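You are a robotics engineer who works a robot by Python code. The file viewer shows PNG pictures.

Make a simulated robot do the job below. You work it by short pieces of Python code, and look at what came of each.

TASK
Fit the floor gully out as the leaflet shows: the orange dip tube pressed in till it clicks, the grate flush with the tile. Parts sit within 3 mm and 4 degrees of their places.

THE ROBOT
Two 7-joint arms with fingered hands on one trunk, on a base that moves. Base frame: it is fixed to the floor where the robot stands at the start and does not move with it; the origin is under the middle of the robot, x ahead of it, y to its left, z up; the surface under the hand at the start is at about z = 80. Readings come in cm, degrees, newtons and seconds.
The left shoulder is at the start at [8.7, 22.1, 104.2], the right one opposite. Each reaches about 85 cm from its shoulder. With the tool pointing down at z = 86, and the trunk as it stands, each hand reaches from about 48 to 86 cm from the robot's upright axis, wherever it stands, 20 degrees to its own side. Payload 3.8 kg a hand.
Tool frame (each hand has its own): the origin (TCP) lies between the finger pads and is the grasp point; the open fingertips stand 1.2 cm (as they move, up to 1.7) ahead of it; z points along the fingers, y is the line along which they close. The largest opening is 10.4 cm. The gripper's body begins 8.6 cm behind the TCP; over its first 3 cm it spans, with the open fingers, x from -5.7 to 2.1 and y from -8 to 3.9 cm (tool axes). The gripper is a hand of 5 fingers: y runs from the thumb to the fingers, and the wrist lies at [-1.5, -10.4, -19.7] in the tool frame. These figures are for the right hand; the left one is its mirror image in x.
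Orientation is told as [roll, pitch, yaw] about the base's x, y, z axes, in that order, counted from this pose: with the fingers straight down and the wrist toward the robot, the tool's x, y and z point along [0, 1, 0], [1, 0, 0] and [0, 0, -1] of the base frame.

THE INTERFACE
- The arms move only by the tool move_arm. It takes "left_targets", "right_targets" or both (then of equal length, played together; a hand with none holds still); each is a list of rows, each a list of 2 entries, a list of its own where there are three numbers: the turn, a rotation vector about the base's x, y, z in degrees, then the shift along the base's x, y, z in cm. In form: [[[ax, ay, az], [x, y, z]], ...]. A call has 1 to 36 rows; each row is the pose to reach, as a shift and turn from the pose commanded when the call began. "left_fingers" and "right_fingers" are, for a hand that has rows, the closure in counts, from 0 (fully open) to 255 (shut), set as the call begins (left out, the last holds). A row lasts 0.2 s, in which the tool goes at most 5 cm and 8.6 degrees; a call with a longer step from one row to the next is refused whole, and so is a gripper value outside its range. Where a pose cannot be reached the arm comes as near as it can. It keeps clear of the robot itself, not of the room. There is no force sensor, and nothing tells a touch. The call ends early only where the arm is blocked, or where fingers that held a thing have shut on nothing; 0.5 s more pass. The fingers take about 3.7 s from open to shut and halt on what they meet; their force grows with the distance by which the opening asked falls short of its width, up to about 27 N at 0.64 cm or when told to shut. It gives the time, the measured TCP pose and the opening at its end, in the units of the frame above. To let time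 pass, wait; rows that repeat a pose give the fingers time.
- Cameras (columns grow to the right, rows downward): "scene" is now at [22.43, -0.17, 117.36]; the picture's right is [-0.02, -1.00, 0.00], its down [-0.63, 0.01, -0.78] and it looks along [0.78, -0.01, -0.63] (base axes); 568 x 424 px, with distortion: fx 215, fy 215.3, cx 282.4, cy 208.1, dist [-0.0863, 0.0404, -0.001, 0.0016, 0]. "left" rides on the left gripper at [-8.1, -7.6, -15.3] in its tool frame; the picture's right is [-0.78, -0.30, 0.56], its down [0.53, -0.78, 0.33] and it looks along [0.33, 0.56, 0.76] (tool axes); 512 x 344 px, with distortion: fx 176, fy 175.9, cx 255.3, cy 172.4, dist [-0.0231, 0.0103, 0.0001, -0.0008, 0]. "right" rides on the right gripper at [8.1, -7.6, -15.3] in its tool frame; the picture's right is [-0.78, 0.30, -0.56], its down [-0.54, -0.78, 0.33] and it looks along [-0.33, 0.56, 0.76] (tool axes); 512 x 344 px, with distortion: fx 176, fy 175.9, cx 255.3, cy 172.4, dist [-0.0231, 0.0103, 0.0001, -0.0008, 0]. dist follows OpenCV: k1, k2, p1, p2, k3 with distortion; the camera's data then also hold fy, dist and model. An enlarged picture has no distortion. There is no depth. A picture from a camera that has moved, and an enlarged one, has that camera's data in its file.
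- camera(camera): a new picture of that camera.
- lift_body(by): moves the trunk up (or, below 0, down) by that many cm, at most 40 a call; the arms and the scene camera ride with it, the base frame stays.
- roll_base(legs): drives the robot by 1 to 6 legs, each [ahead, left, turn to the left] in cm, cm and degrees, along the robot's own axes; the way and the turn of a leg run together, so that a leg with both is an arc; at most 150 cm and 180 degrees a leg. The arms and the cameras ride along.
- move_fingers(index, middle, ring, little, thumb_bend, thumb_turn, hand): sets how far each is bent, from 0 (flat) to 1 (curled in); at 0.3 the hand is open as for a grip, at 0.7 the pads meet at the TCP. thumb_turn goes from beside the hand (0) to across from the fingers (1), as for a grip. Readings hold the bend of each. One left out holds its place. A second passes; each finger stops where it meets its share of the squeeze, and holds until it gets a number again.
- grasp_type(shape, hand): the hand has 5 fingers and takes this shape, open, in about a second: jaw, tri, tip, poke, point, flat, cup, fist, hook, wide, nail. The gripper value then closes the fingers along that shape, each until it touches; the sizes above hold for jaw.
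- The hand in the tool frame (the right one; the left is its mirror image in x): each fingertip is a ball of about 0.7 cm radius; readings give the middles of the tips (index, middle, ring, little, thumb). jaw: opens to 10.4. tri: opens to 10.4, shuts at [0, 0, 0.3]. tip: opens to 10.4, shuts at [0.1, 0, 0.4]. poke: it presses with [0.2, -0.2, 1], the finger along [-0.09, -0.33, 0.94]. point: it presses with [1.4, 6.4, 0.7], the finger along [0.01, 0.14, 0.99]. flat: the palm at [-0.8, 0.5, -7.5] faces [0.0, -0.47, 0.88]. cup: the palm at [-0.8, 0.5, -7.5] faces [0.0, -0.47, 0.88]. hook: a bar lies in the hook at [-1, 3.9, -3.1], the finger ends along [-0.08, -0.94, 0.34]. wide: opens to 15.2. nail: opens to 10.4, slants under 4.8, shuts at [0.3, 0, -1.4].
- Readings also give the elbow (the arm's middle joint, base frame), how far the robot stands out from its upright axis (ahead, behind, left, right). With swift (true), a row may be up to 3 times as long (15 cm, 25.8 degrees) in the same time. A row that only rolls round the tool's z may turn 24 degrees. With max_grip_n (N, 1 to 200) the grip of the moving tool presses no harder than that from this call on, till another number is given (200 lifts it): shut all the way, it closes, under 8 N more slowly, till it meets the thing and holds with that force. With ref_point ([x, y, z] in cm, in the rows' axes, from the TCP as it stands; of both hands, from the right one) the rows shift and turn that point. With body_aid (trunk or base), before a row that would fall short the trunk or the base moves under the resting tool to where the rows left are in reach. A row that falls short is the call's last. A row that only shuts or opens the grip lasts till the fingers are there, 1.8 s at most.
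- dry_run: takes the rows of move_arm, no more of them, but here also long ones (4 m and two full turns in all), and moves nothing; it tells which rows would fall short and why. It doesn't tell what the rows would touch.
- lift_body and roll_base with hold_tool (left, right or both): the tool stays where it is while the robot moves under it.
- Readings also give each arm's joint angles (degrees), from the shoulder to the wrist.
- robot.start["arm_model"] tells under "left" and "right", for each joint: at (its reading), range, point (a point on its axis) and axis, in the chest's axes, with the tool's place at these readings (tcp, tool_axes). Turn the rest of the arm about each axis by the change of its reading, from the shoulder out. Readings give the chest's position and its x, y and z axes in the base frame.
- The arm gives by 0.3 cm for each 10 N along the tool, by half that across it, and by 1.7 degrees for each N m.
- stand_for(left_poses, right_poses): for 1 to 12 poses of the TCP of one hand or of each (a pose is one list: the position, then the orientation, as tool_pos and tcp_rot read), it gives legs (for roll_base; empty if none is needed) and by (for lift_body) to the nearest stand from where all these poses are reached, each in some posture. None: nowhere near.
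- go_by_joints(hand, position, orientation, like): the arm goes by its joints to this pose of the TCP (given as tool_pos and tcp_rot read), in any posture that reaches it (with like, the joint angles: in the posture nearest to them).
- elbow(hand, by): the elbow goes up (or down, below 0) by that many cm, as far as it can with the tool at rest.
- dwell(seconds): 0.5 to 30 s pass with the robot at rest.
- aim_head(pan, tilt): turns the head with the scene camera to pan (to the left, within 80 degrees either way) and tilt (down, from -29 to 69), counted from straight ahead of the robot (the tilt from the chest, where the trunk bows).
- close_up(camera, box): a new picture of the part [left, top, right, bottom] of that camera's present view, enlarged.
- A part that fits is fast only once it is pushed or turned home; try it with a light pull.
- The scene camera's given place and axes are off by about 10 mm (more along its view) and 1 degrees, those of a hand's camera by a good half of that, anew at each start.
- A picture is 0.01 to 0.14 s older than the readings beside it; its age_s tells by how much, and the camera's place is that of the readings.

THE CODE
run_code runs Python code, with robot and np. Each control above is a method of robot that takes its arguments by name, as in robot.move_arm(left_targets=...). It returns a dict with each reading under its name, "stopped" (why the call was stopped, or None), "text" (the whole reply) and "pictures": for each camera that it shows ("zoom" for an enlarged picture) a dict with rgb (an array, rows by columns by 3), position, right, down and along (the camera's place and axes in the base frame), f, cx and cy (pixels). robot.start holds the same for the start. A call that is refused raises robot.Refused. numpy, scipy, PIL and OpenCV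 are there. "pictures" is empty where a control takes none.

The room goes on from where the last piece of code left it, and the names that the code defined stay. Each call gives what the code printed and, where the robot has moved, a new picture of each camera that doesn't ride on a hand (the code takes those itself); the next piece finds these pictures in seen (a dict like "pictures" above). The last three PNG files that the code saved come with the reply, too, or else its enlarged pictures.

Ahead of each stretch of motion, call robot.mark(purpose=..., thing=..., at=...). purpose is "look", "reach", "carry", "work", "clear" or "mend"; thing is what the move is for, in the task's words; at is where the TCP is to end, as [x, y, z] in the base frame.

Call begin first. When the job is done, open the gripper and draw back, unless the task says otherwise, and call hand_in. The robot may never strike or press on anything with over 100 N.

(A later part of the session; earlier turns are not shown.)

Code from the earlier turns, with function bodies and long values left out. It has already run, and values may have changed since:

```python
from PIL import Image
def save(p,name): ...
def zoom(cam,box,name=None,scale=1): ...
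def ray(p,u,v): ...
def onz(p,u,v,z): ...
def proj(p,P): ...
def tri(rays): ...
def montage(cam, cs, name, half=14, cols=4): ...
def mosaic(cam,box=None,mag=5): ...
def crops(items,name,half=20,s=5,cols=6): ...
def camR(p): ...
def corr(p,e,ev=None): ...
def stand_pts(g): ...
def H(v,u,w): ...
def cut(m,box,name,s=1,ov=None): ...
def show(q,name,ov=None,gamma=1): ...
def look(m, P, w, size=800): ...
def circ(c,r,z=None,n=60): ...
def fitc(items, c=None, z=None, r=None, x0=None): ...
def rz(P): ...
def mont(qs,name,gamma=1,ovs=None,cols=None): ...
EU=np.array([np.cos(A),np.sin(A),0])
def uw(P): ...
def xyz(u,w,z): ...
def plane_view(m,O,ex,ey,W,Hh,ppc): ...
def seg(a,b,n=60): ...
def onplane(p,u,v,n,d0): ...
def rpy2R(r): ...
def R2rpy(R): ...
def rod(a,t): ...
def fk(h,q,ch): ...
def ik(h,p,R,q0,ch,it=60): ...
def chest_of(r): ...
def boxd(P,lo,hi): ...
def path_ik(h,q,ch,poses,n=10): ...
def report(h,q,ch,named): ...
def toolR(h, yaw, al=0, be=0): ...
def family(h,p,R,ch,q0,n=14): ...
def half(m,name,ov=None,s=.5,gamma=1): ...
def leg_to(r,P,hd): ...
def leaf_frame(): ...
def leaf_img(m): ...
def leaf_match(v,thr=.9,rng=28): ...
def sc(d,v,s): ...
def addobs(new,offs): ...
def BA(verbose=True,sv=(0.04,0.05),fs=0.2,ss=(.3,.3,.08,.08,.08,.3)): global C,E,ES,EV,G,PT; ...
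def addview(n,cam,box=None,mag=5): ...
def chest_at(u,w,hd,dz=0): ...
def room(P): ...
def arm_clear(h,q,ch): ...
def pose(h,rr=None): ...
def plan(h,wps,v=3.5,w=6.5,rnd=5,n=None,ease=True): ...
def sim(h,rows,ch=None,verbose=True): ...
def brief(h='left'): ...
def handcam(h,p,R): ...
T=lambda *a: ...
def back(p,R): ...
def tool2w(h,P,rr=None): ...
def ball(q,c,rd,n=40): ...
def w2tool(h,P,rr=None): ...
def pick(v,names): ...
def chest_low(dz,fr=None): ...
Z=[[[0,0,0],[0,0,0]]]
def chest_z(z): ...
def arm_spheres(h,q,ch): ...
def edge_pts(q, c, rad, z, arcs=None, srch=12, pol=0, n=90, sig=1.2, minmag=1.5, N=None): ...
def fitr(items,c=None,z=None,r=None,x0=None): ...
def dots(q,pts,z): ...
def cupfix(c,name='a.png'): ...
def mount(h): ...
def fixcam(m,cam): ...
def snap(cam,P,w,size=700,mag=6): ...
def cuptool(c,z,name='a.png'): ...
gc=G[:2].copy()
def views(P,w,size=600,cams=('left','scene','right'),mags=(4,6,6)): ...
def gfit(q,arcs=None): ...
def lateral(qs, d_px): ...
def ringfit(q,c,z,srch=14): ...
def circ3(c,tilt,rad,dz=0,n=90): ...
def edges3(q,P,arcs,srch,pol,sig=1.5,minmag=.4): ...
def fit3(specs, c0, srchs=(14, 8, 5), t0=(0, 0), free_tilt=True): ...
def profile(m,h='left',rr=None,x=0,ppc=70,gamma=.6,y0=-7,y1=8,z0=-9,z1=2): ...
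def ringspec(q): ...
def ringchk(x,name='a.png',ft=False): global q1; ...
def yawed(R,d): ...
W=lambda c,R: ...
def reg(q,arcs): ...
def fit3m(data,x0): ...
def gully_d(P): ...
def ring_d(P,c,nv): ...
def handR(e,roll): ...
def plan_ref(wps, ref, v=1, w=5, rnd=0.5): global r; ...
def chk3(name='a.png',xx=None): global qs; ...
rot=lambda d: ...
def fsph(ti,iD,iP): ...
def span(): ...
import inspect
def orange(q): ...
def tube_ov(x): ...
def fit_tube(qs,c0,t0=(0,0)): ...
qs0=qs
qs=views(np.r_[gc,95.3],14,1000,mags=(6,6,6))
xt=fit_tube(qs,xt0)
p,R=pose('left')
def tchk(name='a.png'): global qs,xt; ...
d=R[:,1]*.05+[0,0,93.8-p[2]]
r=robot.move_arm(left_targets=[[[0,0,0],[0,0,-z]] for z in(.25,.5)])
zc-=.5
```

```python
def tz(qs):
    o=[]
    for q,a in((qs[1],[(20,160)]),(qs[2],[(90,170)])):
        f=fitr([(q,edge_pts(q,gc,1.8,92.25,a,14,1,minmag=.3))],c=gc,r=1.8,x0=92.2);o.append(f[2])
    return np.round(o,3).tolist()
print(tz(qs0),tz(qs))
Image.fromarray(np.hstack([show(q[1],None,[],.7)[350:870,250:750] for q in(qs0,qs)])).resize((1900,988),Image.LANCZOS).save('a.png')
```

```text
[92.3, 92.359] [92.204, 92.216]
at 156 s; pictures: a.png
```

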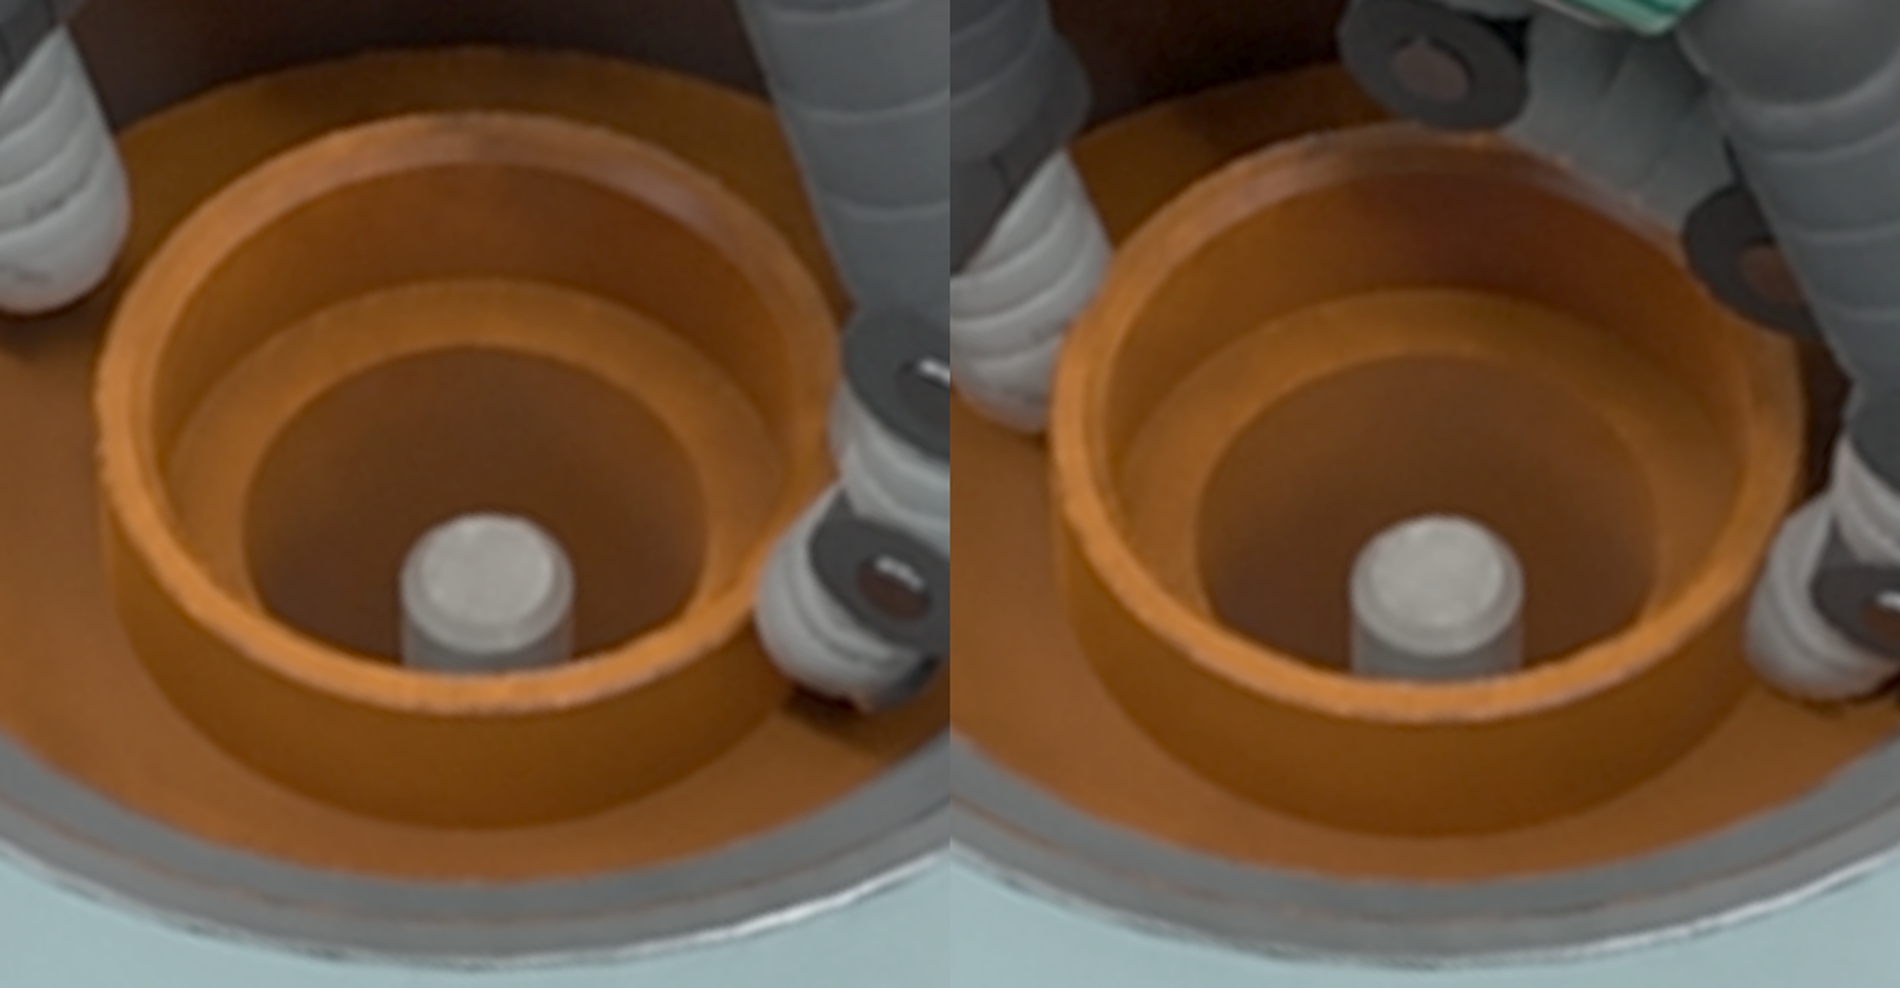

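```python
robot.mark(purpose='work',thing='orange dip tube',at=[gc[0],gc[1],93.8])
r=robot.move_arm(left_targets=[[[0,0,0],[0,0,z]] for z in(.4,.8,1.0,1.15,1.3,1.45)],max_grip_n=2.5);zc+=1.45;print('cmd z',zc,r['stopped'],r['left_opening'])
xt=(np.r_[gc,92.2,0,0],)
tchk('b.png');print(tz(qs))
```

```text
cmd z 93.81 None 5.22
[ 0.03 -0.19  0.01 45.  ] [ 0.04 -0.01  0.01 51.  ] [ 0.22  0.07  0.01 65.  ]
tube (array([64.63, -0.56, 92.2 ,  0.43, -0.04]), 0.02, 294) TCP [64.64, -0.8, 93.73] [-0.3, -0.1, -62.1] [0.02, 3.11, 0.41] [0.02, -3.63, 0.28] None
[92.211, 92.217]
at 158 s; pictures: scene, b.png
```

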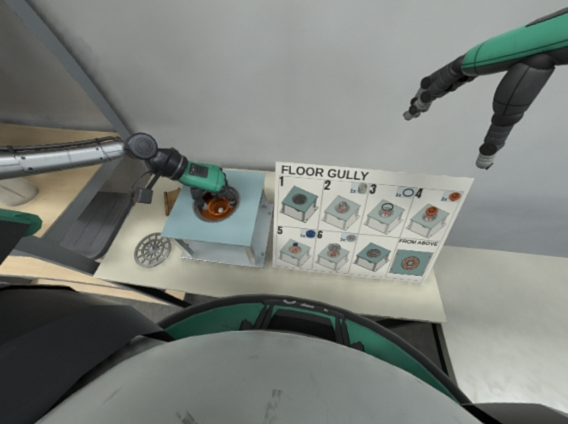

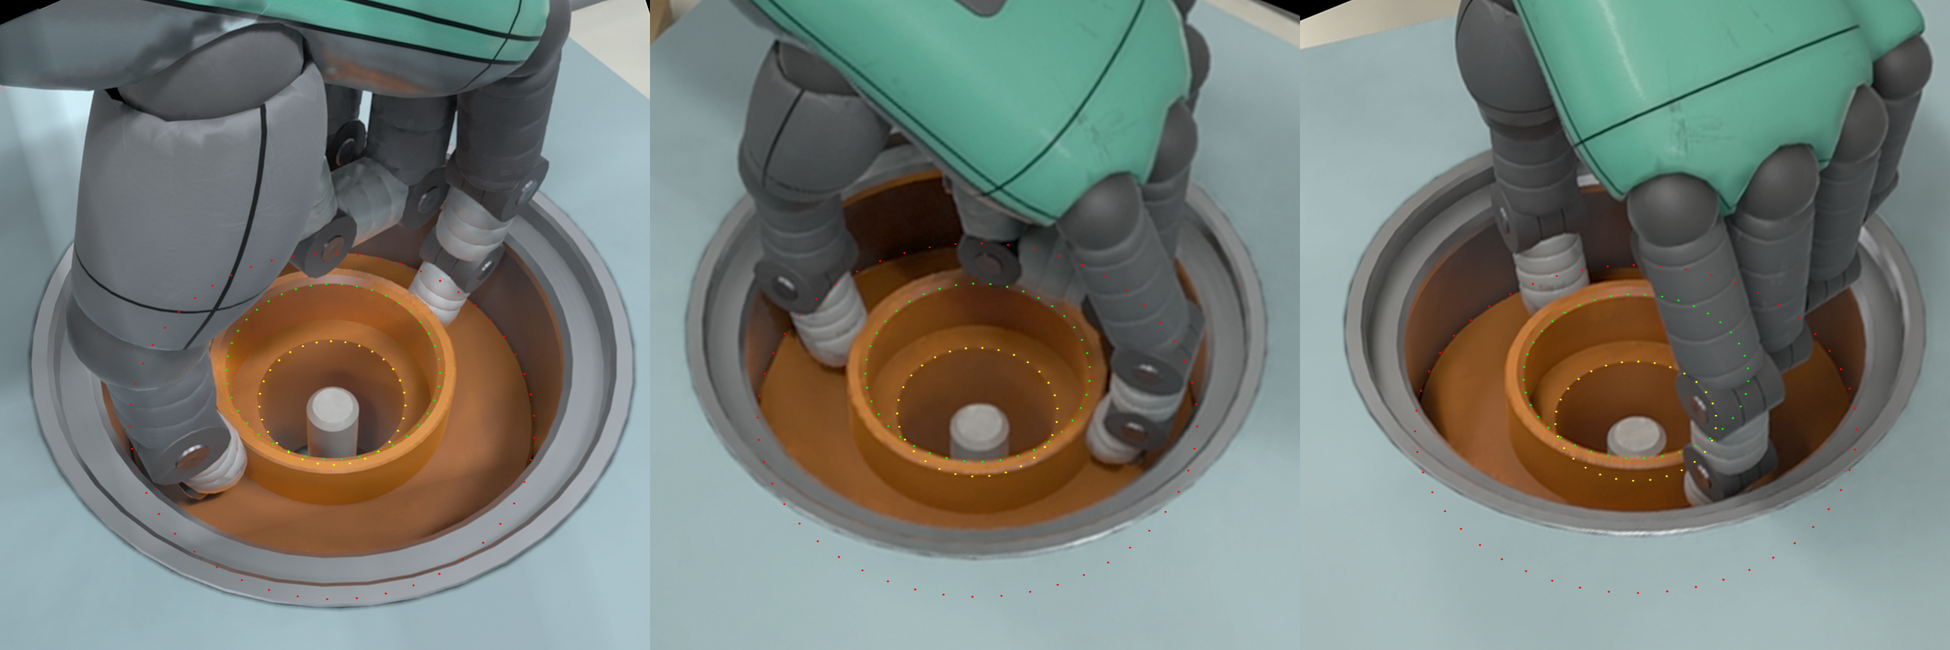

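```python
r=robot.move_arm(left_targets=[[[0,0,0],[0,0,z]] for z in(.1,.2,.3)],max_grip_n=4);zc+=.3;print('cmd z',zc,r['stopped'],r['left_opening'])
tchk('b.png');print(tz(qs))
st=np.array([77.75,32.0,81.5])
qb=views(st,8,650,cams=('scene','right'),mags=(6,6))
mont(qb,'a.png',.6,[circ(st,2.37,81.5,30),circ(st,.68,82.3,12)])
```

```text
cmd z 94.11 None 5.18
[ 0.05 -0.07  0.01 46.  ] [ 0.02 -0.    0.01 51.  ] [ 0.21  0.08  0.01 65.  ]
tube (array([64.63, -0.56, 92.2 ,  0.35, -0.03]), 0.02, 287) TCP [64.67, -0.65, 93.98] [-0.3, -0.1, -62.1] [0.02, 3.11, 0.41] [0.0, -3.46, 0.28] None
[92.216, 92.217]
at 159 s; pictures: scene, b.png, a.png
```

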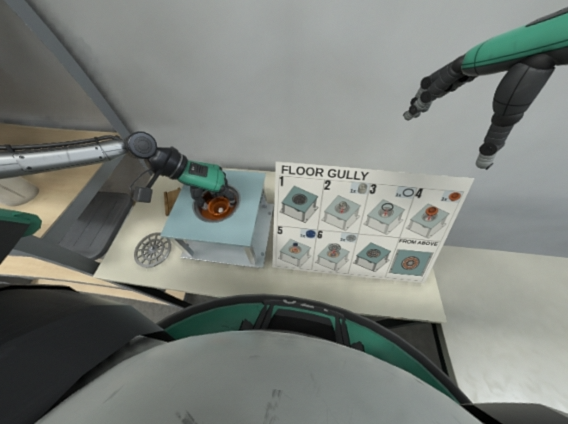

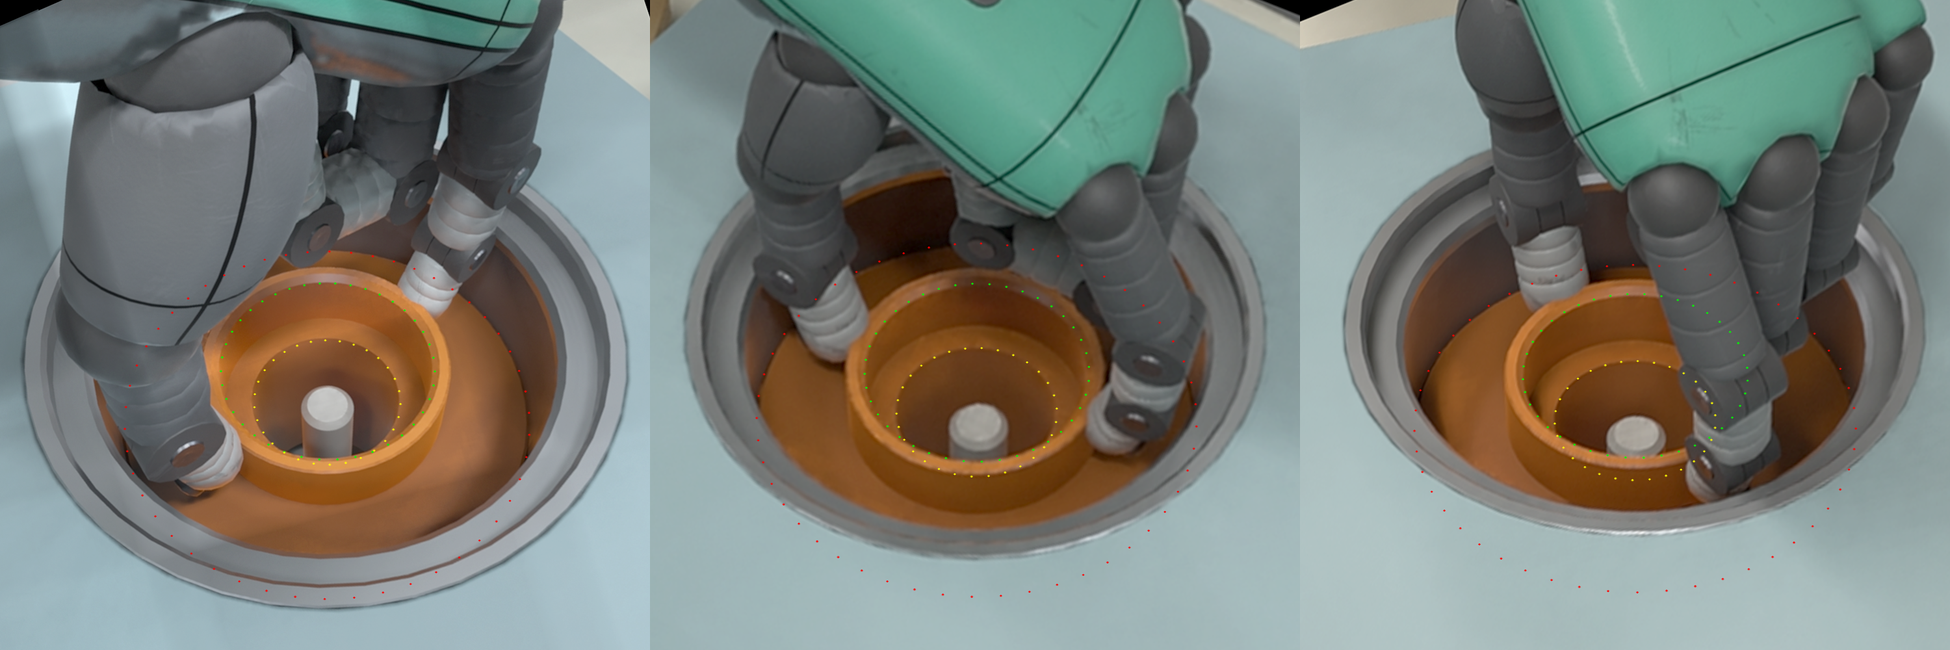

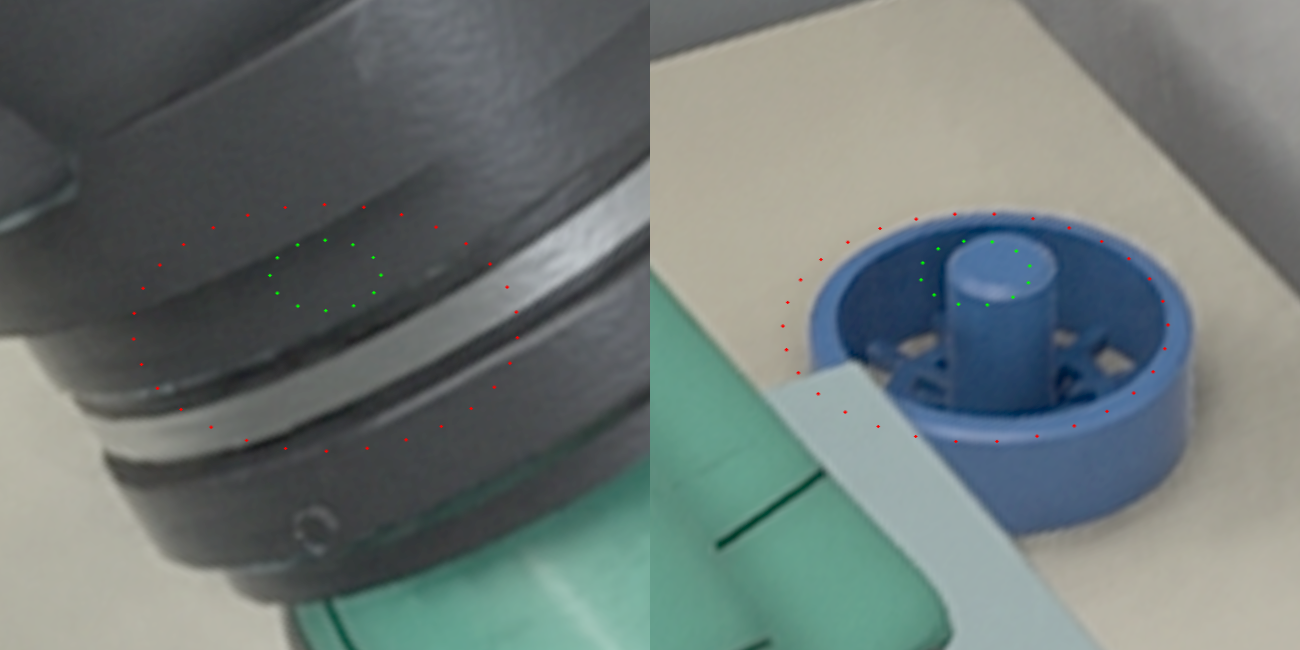

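```python
st=np.array([77.9,32.0,81.5]); print(uw(st))
p,R=pose('left')
for yw in (-30,-15,0,15):
    Rs=T(yw,0,0)
    wps=[(p+[0,0,7],R),(np.r_[st[:2]-EU[:2]*2,100],Rs),(np.r_[st[:2],82.5],Rs)]
    rows=plan('left',wps,v=3.5,w=7.5,rnd=[3,7]);print(yw);q=sim('left',rows)
    report('left',q,chest_of(r),[('grasp',np.r_[st[:2],82.5],Rs),('up',np.r_[st[:2],100],Rs),('over',np.r_[gc,100],T(-45,0,0)),('in',np.r_[gc,94.6],T(-45,0,0))])
Image.fromarray(np.hstack([robot.camera(camera=c)['pictures'][c]['rgb'] for c in('left','right')])).resize((1900,638)).save('c.png')
m=mosaic('scene',[0,40,290,300],4);Image.fromarray(m['rgb']).save('b.png')
```

```text
[83.66  9.71 81.5 ]
-30
left 18 rows; err 3.3 [ 60.  39. -65.   6. 124. -63. -96.] {'shelf': 0.5, 'wall': 2.1, 'table': 8.1, 'stand': 4.3, 'leaf': 11.2}
  l grasp err 3.7 [ 52.  39. -22.  17.  83. -66. -90.] elbow [ 49.  -1. 115.] {'shelf': 3.5, 'wall': 3.2}
  l up err 0.0 [ 61.  49. -24.  32.  80. -81. -73.] elbow [ 49.   2. 120.] {'shelf': 0.1, 'wall': 0.9}
  l over err 0.0 [-16.  76.   7. 129.  88. -56. -25.] elbow [ 31.  11. 121.] {}
  l in err 0.0 [-13.  73.  -4. 125.  82. -51. -29.] elbow [ 31.  10. 119.] {'stand': 3.8}
-15
left 18 rows; err 1.1 [ 60.  39. -72.   7. 132. -54. -84.] {'shelf': 2.1, 'wall': 1.6, 'table': 7.4, 'stand': 4.3, 'leaf': 11.2}
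  l grasp err 1.3 [ 53.  43. -45.  18. 104. -54. -77.] elbow [ 49.  -1. 115.] {'shelf': 3.4, 'wall': 2.1, 'table': 7.5}
  l up err 0.0 [ 57.  63. -47.  51.  98. -64. -50.] elbow [ 44.   6. 121.] {'shelf': 1.8, 'wall': 1.3}
  l over err 0.0 [ 35.  92. -50. 129.  97. -42. -26.] elbow [ 33.  11. 128.] {}
  l in err 0.0 [ 31.  87. -54. 125.  90. -37. -27.] elbow [ 34.  11. 125.] {'shelf': 7.9, 'stand': 3.8}
0
left 18 rows; err 0.0 [ 57.  52. -80.  34. 127. -35. -56.] {'shelf': 4.2, 'wall': 1.6, 'table': 7.3, 'stand': 4.3, 'leaf': 11.2}
  l grasp err 0.0 [ 57.  52. -80.  33. 128. -36. -56.] elbow [ 47.   2. 117.] {'shelf': 4.5, 'wall': 1.7, 'table': 7.3}
  l up err 0.0 [ 79.  72. -87.  63. 108. -46. -29.] elbow [ 42.   8. 125.] {'shelf': 3.9, 'wall': 1.7}
  l over err 0.0 [ 76.  91. -90. 129.  96. -43. -26.] elbow [ 33.  11. 127.] {}
  l in err 0.0 [ 71.  88. -95. 125.  91. -35. -27.] elbow [ 34.  11. 126.] {'shelf': 7.7, 'stand': 3.8}
15
left 19 rows; err 0.0 [ 58.  58. -86.  47. 106. -24. -18.] {'shelf': 6.6, 'wall': 2.1, 'table': 7.3, 'stand': 4.3, 'leaf': 11.2}
  l grasp err 0.0 [ 58.  58. -85.  47. 106. -24. -19.] elbow [ 45.   4. 118.] {'shelf': 6.6, 'wall': 2.1, 'table': 7.3, 'stand': 6.8}
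  l up err 0.0 [ 78.  74. -87.  71.  90. -43.   0.] elbow [ 41.   9. 126.] {'shelf': 6.5, 'wall': 2.1}
  l over err 0.0 [ 75.  91. -89. 129.  96. -43. -26.] elbow [ 33.  11. 127.] {}
  l in err 0.0 [ 70.  88. -94. 125.  91. -35. -27.] elbow [ 34.  11. 126.] {'shelf': 7.7, 'stand': 3.8}
at 159 s; pictures: c.png, b.png
```

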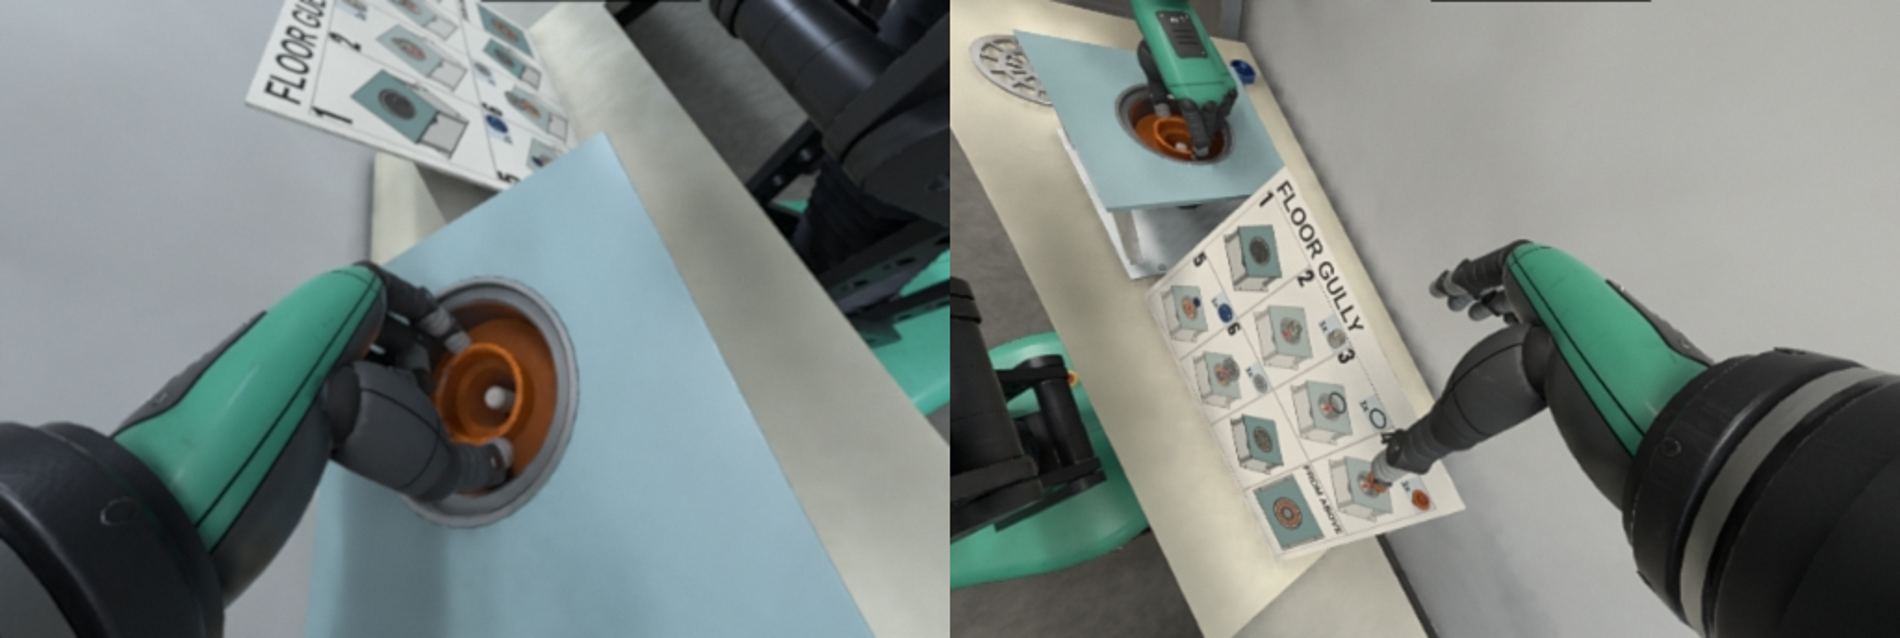

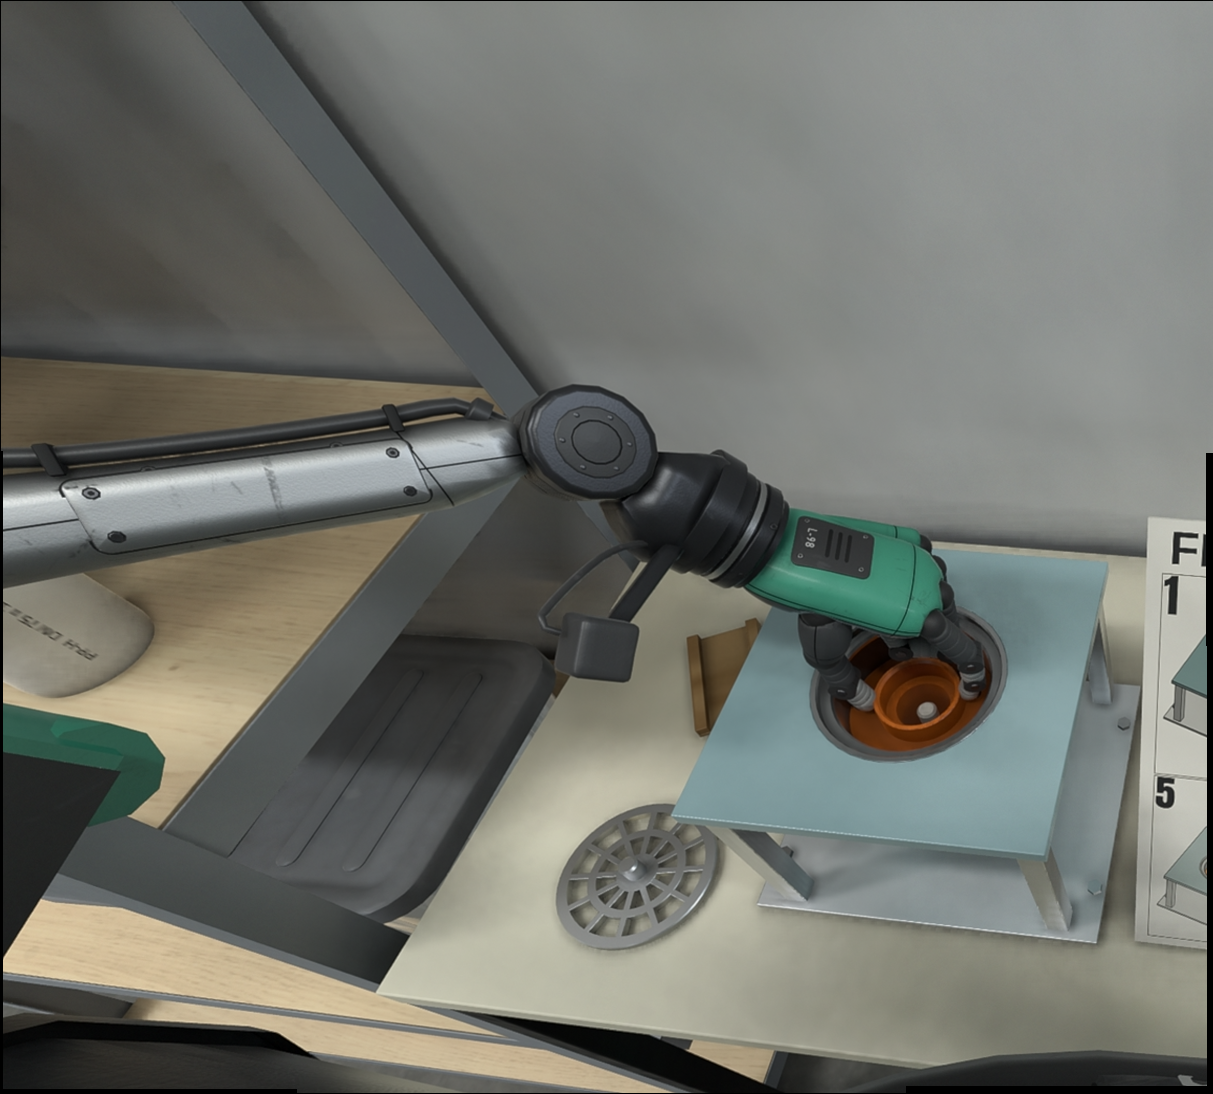

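```python
robot.mark(purpose='clear',thing='orange dip tube',at=[gc[0],gc[1],97.5])
r=robot.move_arm(left_targets=[[[0,0,0],[0,0,z]] for z in(-.05,.05,.4,1.3,2.5,3.5)],left_fingers=114)
p,R=pose('left');Rs=T(18,0,0)
wps=[(p+[0,0,3.5],R),(np.r_[st[:2]-EU[:2]*5,100],T(10,0,0)),(np.r_[st[:2]-EU[:2]*1,86.5],Rs)]
rows=plan('left',wps,v=3.3,w=7.5,rnd=[2.5,7]);sim('left',rows);print(robot.dry_run(left_targets=rows)['text'][:300])
robot.mark(purpose='reach',thing='blue strainer',at=[st[0],st[1],82.4])
r=robot.move_arm(left_targets=rows,left_fingers=206);brief('left')
qb=views(st+[0,0,2],11,1000,mags=(6,6,6))
tips=tool2w('left',r['left_fingertips'])
for q,n in zip(qb,'def'): show(q,n+'.png',[circ(st,2.37,81.5,30),circ(st,.68,82.3,12),tips],.6)
```

```text
left 17 rows; err 0.0 [ 64.  66. -90.  61.  92. -25.   1.] {'shelf': 6.2, 'wall': 3.2, 'table': 11.3, 'stand': 7.8, 'leaf': 11.4}
every row is in reach
left fingertips at the last pose, as now bent (base frame): [[80.4, 32.9, 86.1], [76.3, 32.5, 91.2], [75.5, 33.9, 92.0], [75.0, 35.0, 92.6], [73.4, 30.6, 86.2]]
t 166.0 stopped None pos [76.91, 31.78, 86.48] rot [0.2, 0.0, 17.8] open 1.8 
 q [64.6, 66.5, -90.8, 61.2, 92.1, -25.2, 1.2] elbow [ 43.19   6.91 121.32] {'shelf': 6.9, 'wall': 3.3, 'table': 11.3, 'stand': 8.3, 'leaf': 32.9} 
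 bend [0.62, 0.93, 0.95, 0.96, 0.63, 1.0] tips [[-0.07, 1.7, 0.49], [0.92, -0.44, -4.7], [2.52, -0.74, -5.55], [3.61, -0.75, -6.21], [0.01, -1.78, 0.31]] chest [32.7, -31.66, 128.0]
at 166 s; pictures: scene, d.png, e.png, f.png
```

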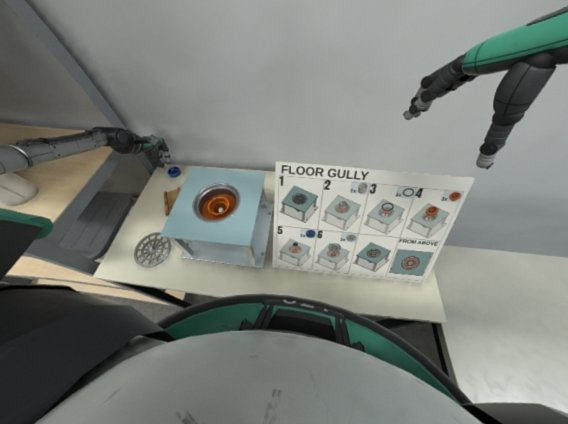

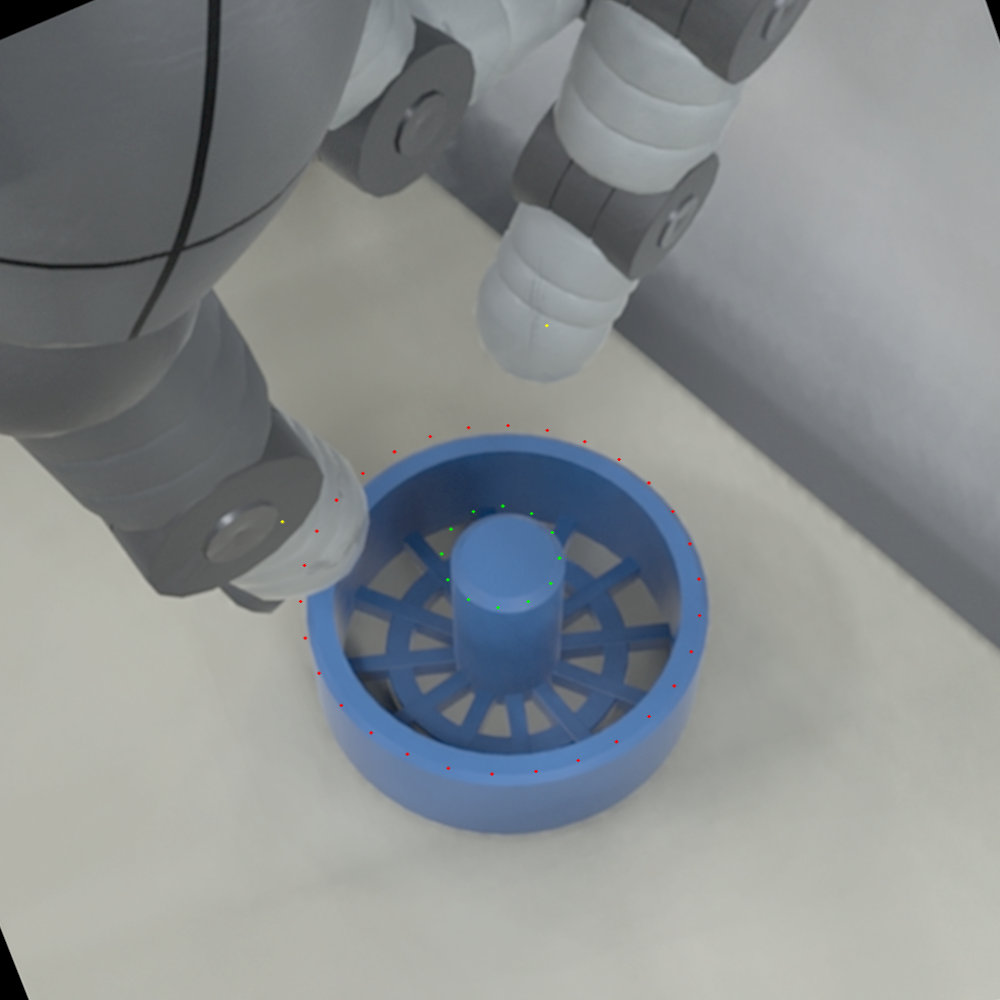

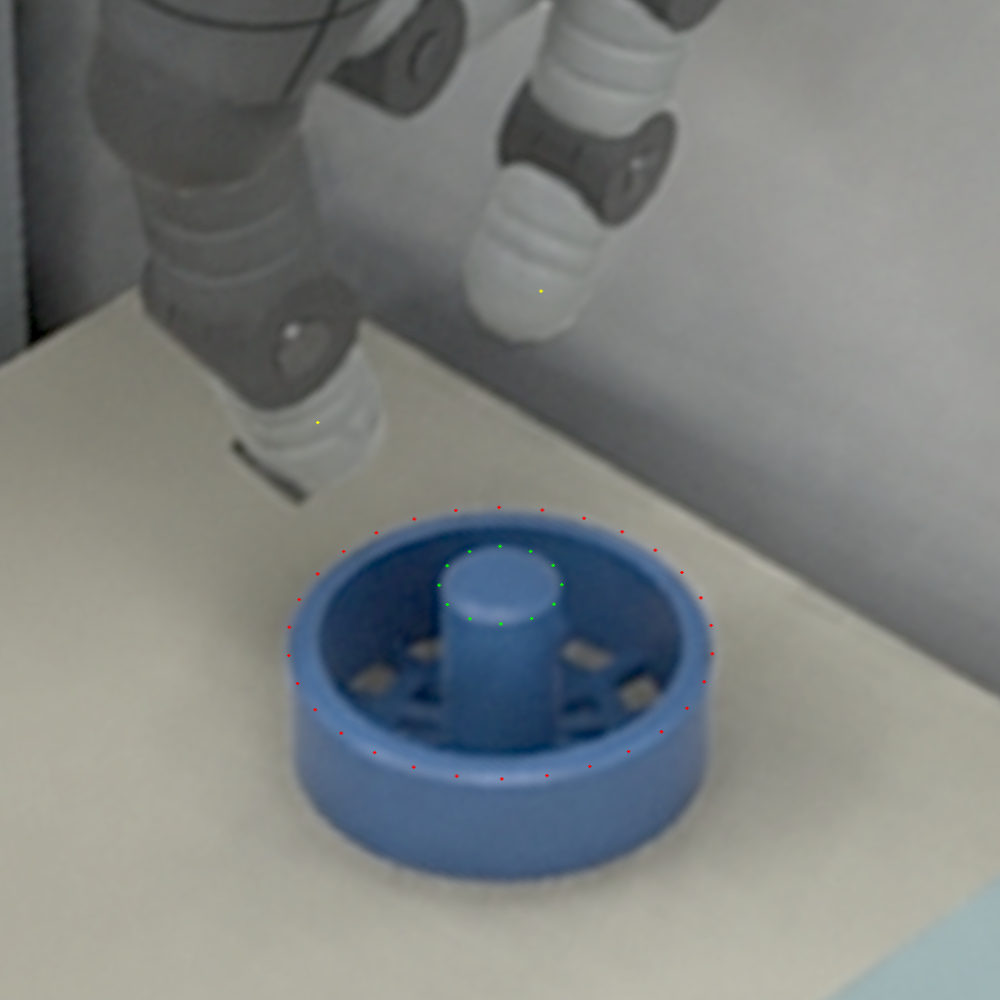

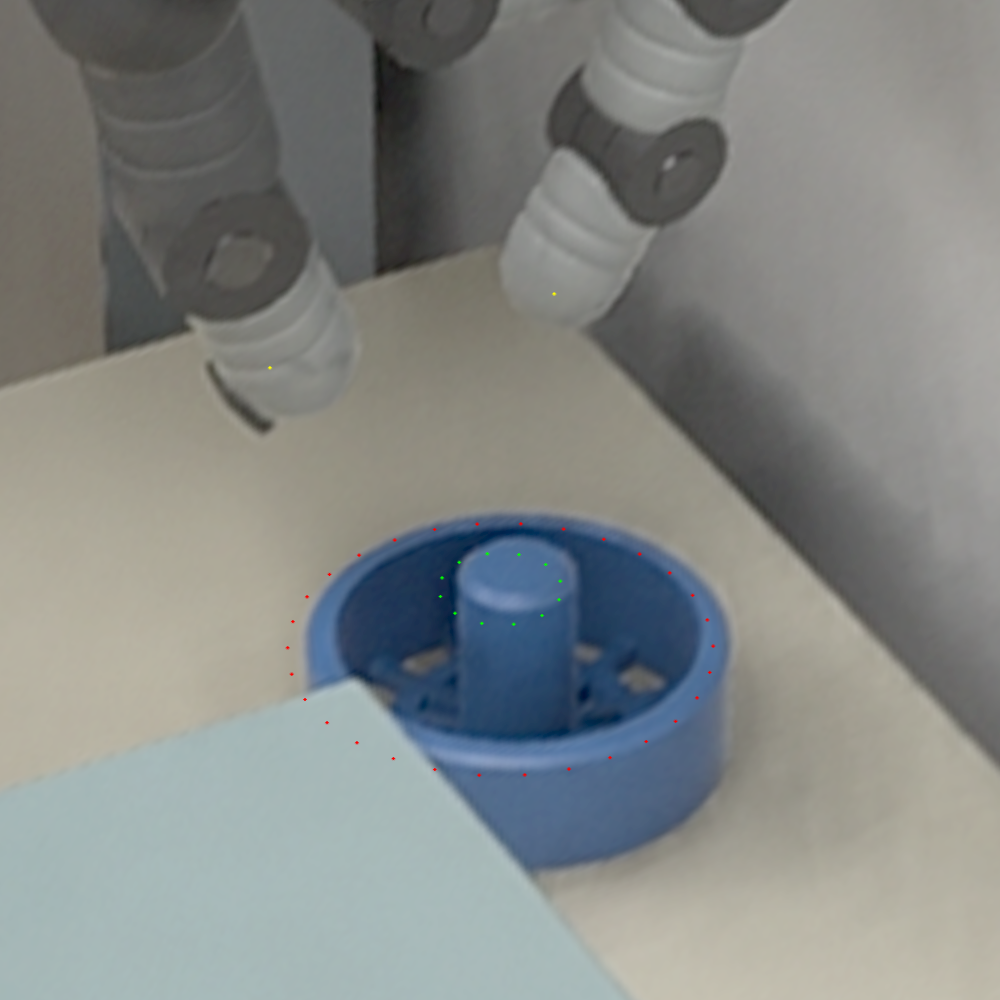

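```python
q=qb[0]
fr=fitr([(q,edge_pts(q,st+[0,-.13,0],2.05,81.5,None,10,1))],z=81.5);print('rim in',fr)
fo=fitr([(q,edge_pts(q,fr,2.37,81.45,[(0,135)],10,1))],c=fr[:2],z=81.45);print('rim out',fo)
fb=fitr([(q,edge_pts(q,fr,2.37,80.1,[(215,325)],12,1))],c=fr[:2],r=fo[3],x0=80.1);print('bottom',fb)
fk=fitr([(q,edge_pts(q,fr,.65,82.3,[(40,140)],8,-1))],c=fr[:2],r=.65,x0=82.3);print('knob',fk)
for i,(u,v) in((1,(501,584)),(2,(518,574))):
    P=onz(qb[i],u,v,82.3);qb[i]['position']=qb[i]['position']+np.r_[fr[:2]-P[:2],0]
p,R=pose('left')
for nm,o in(('thumb nail',[(qb[0],275,607),(qb[1],303,498),(qb[2],266,429)]),('thumb nail2',[(qb[1],236,448),(qb[2],209,368)]),('thumb IP',[(qb[0],240,532),(qb[1],303,346),(qb[2],238,259)]),('idx DIP',[(qb[0],680,219),(qb[1],639,175),(qb[2],678,173)])):
    P,e=tri([ray(*a) for a in o]);print(nm,e,(P-p)@R)
print(w2tool('left',[np.r_[fr[:2],82.3]]))
print('wall foot',[uw(onz(qb[0],u,v,80.08)) for u,v in((700,400),(950,610))])
qg=views(np.r_[gc,95.3],14,1000,cams=('scene','right'),mags=(6,6));print(reg(qg[0],[(0,360)]),reg(qg[1],[(0,360)]));print(tz([None]+qg))
Image.fromarray(np.hstack([robot.camera(camera=c)['pictures'][c]['rgb'] for c in('left','right')])).resize((1900,638)).save('c.png')
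```

```text
rim in [77.94 31.89 81.5   2.06  0.   88.  ]
rim out [77.94 31.89 81.45  2.36  0.01 32.  ]
bottom [77.94 31.89 79.91  2.36  0.   26.  ]
knob [77.94 31.89 82.31  0.65  0.   23.  ]
thumb nail [0.02, 0.02, 0.03] [-0.27 -2.19  1.04]
thumb nail2 [0.01, 0.01] [ 0.5  -2.42  0.62]
thumb IP [0.0, 0.01, 0.0] [-0.85 -2.77 -1.66]
idx DIP [0.06, 0.07, 0.03] [-0.78  2.67 -0.89]
[[-0.22  1.01  4.18]]
wall foot [array([88.2 , 10.57, 80.08]), array([88.14,  6.17, 80.08])]
[ 0.02 -0.02  0.02 90.  ] [ 0.22  0.13  0.01 32.  ]
[92.24, 92.229]
at 166 s; pictures: c.png
```

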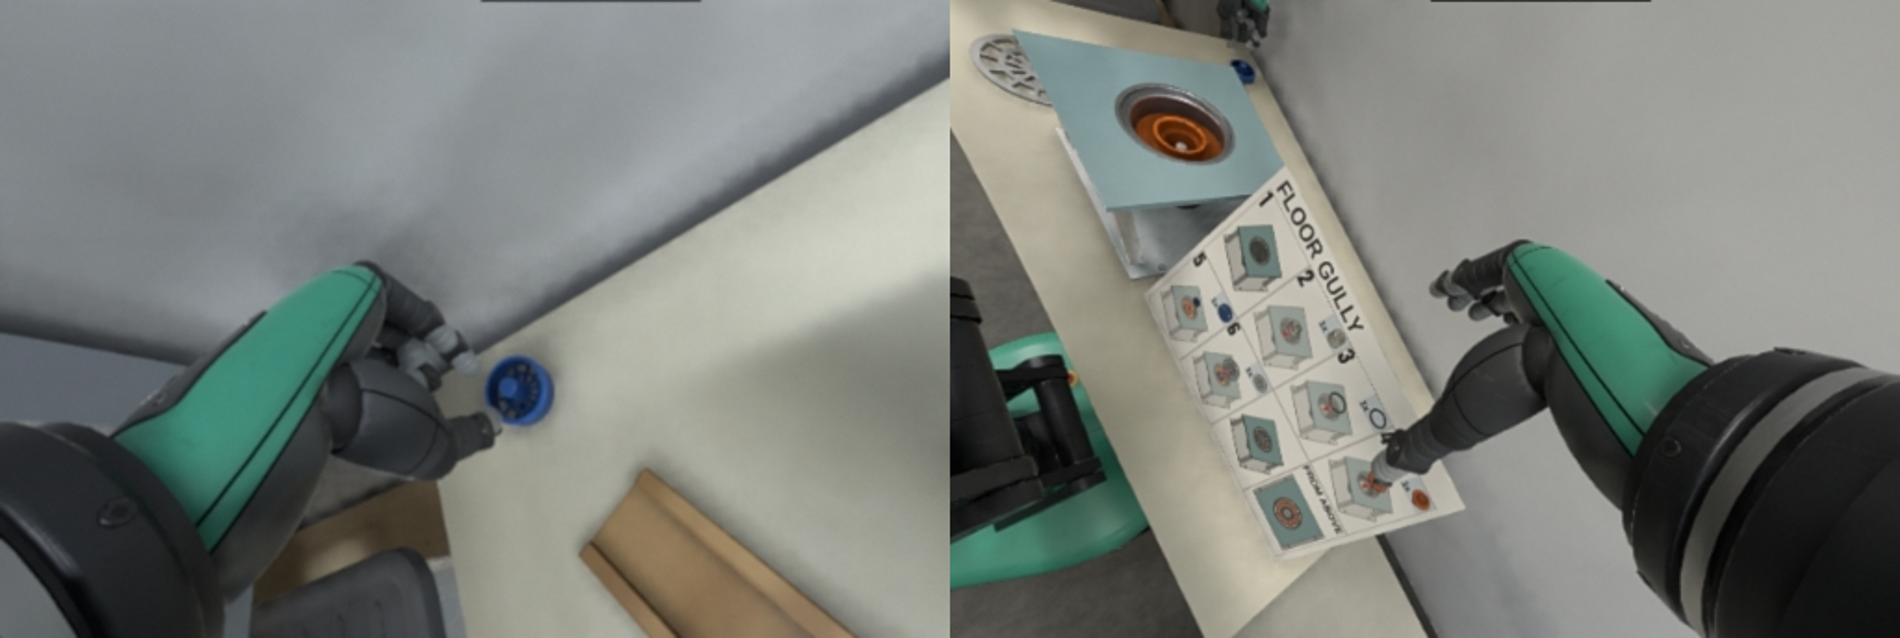

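```python
st=np.array([77.91,31.84,81.6])
rows=plan('left',[(np.r_[st[:2],84.5],Rs),(np.r_[st[:2],83.0],Rs)],v=1.0,w=5,rnd=1)
r=robot.move_arm(left_targets=rows,left_fingers=215);brief('left')
def schk(c,z,name='a.png',w=8):
    global qb,fr
    qb=views(np.r_[c[:2],z+.6],w,650,mags=(6,6,6));q=qb[0]
    fr=np.r_[c[:2]]
    for s in(16,6): fr=fitr([(q,edge_pts(q,fr,2.05,z,[(250,390),(100,150)],s,1))],z=z,r=2.05)
    tips=tool2w('left',r['left_fingertips'])[[0,4]]
    print('rim',fr,'in tool',w2tool('left',[fr[:3]]))
    mont(qb,name,.6,[circ(fr,2.05,z,30),circ(fr,.65,z+.8,12),tips])
schk(st,81.6)
```

```text
Traceback (most recent call last):
  File "code127", line 3, in <module>
    r=robot.move_arm(left_targets=rows,left_fingers=215);brief('left')
                                                         ~~~~~^^^^^^^^
  File "code25", line 29, in brief
    print('t',r['clock'],'stopped',r['stopped'],'pos',r[h+'_tool_pos'],'rot',r[h+'_tcp_rot'],'open',r[h+'_opening'],'\n q',r[h+'_joint angles'],'elbow',uw(r[h+'_elbow']),arm_clear(h,r[h+'_joint angles'],chest_of(r)),'\n bend',r[h+'_bend'],'tips',r[h+'_fingertips'],'chest',r['chest position'])
                                                                                                                                                                          ~~~~~~~~~^^^^^^^^^^^^^^^^^^^^^^^^^^^^^^^^^^^^
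  File "code23", line 15, in arm_clear
    sp,rad=arm_spheres(h,q,ch);return {k:round(float((v-rad).min()),1) for k,v in room(sp).items()}
           ~~~~~~~~~~~^^^^^^^^
  File "code46", line 2, in arm_spheres
    p,R,P,Ax=fk(h,q,ch);s=1 if h=='right' else -1
             ~~^^^^^^^^
TypeError: 'numpy.ndarray' object is not callable
at 168 s; pictures: scene
```

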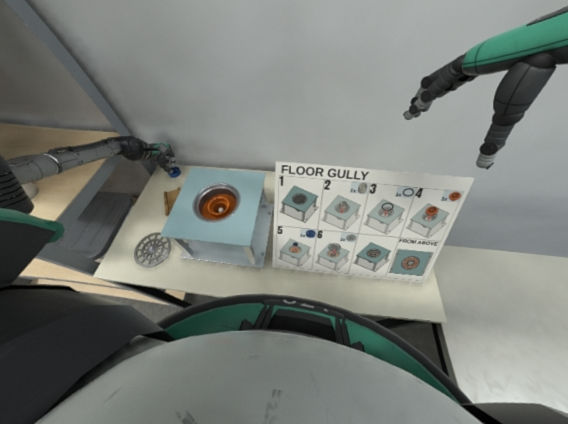

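```python
import ast
src=''.join(inspect.findsource(ik)[0])
for nd in ast.parse(src).body:
    if isinstance(nd,ast.FunctionDef) and nd.name=='fk':
        s_=ast.get_source_segment(src,nd);print(s_);exec(s_)
brief('left')
def schk(c,z,name='a.png',w=8):
    global qb,fr
    qb=views(np.r_[c[:2],z+.6],w,650,mags=(6,6,6));q=qb[0]
    fr=np.r_[c[:2]]
    for s in(16,6): fr=fitr([(q,edge_pts(q,fr,2.05,z,[(250,390),(100,150)],s,1))],z=z,r=2.05)
    tips=tool2w('left',r['left_fingertips'])[[0,4]]
    print('rim',fr,'in tool',w2tool('left',[fr[:3]]))
    mont(qb,name,.6,[circ(fr,2.05,z,30),circ(fr,.65,z+.8,12),tips])
schk(st,81.6)
```

```text
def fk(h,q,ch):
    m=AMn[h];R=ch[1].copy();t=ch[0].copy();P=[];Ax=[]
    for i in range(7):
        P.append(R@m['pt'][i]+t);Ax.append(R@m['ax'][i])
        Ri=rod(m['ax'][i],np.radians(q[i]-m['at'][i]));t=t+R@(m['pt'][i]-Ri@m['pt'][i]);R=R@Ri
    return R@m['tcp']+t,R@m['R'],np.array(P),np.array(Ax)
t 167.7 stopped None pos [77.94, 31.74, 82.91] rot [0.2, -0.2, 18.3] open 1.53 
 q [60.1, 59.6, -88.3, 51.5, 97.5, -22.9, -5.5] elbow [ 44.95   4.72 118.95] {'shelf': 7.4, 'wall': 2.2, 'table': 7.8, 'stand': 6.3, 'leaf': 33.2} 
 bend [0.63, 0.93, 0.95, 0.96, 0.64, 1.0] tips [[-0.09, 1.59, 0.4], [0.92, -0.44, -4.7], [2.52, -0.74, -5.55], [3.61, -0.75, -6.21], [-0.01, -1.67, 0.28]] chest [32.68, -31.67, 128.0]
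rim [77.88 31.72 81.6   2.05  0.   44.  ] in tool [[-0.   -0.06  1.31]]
at 168 s; pictures: a.png
```

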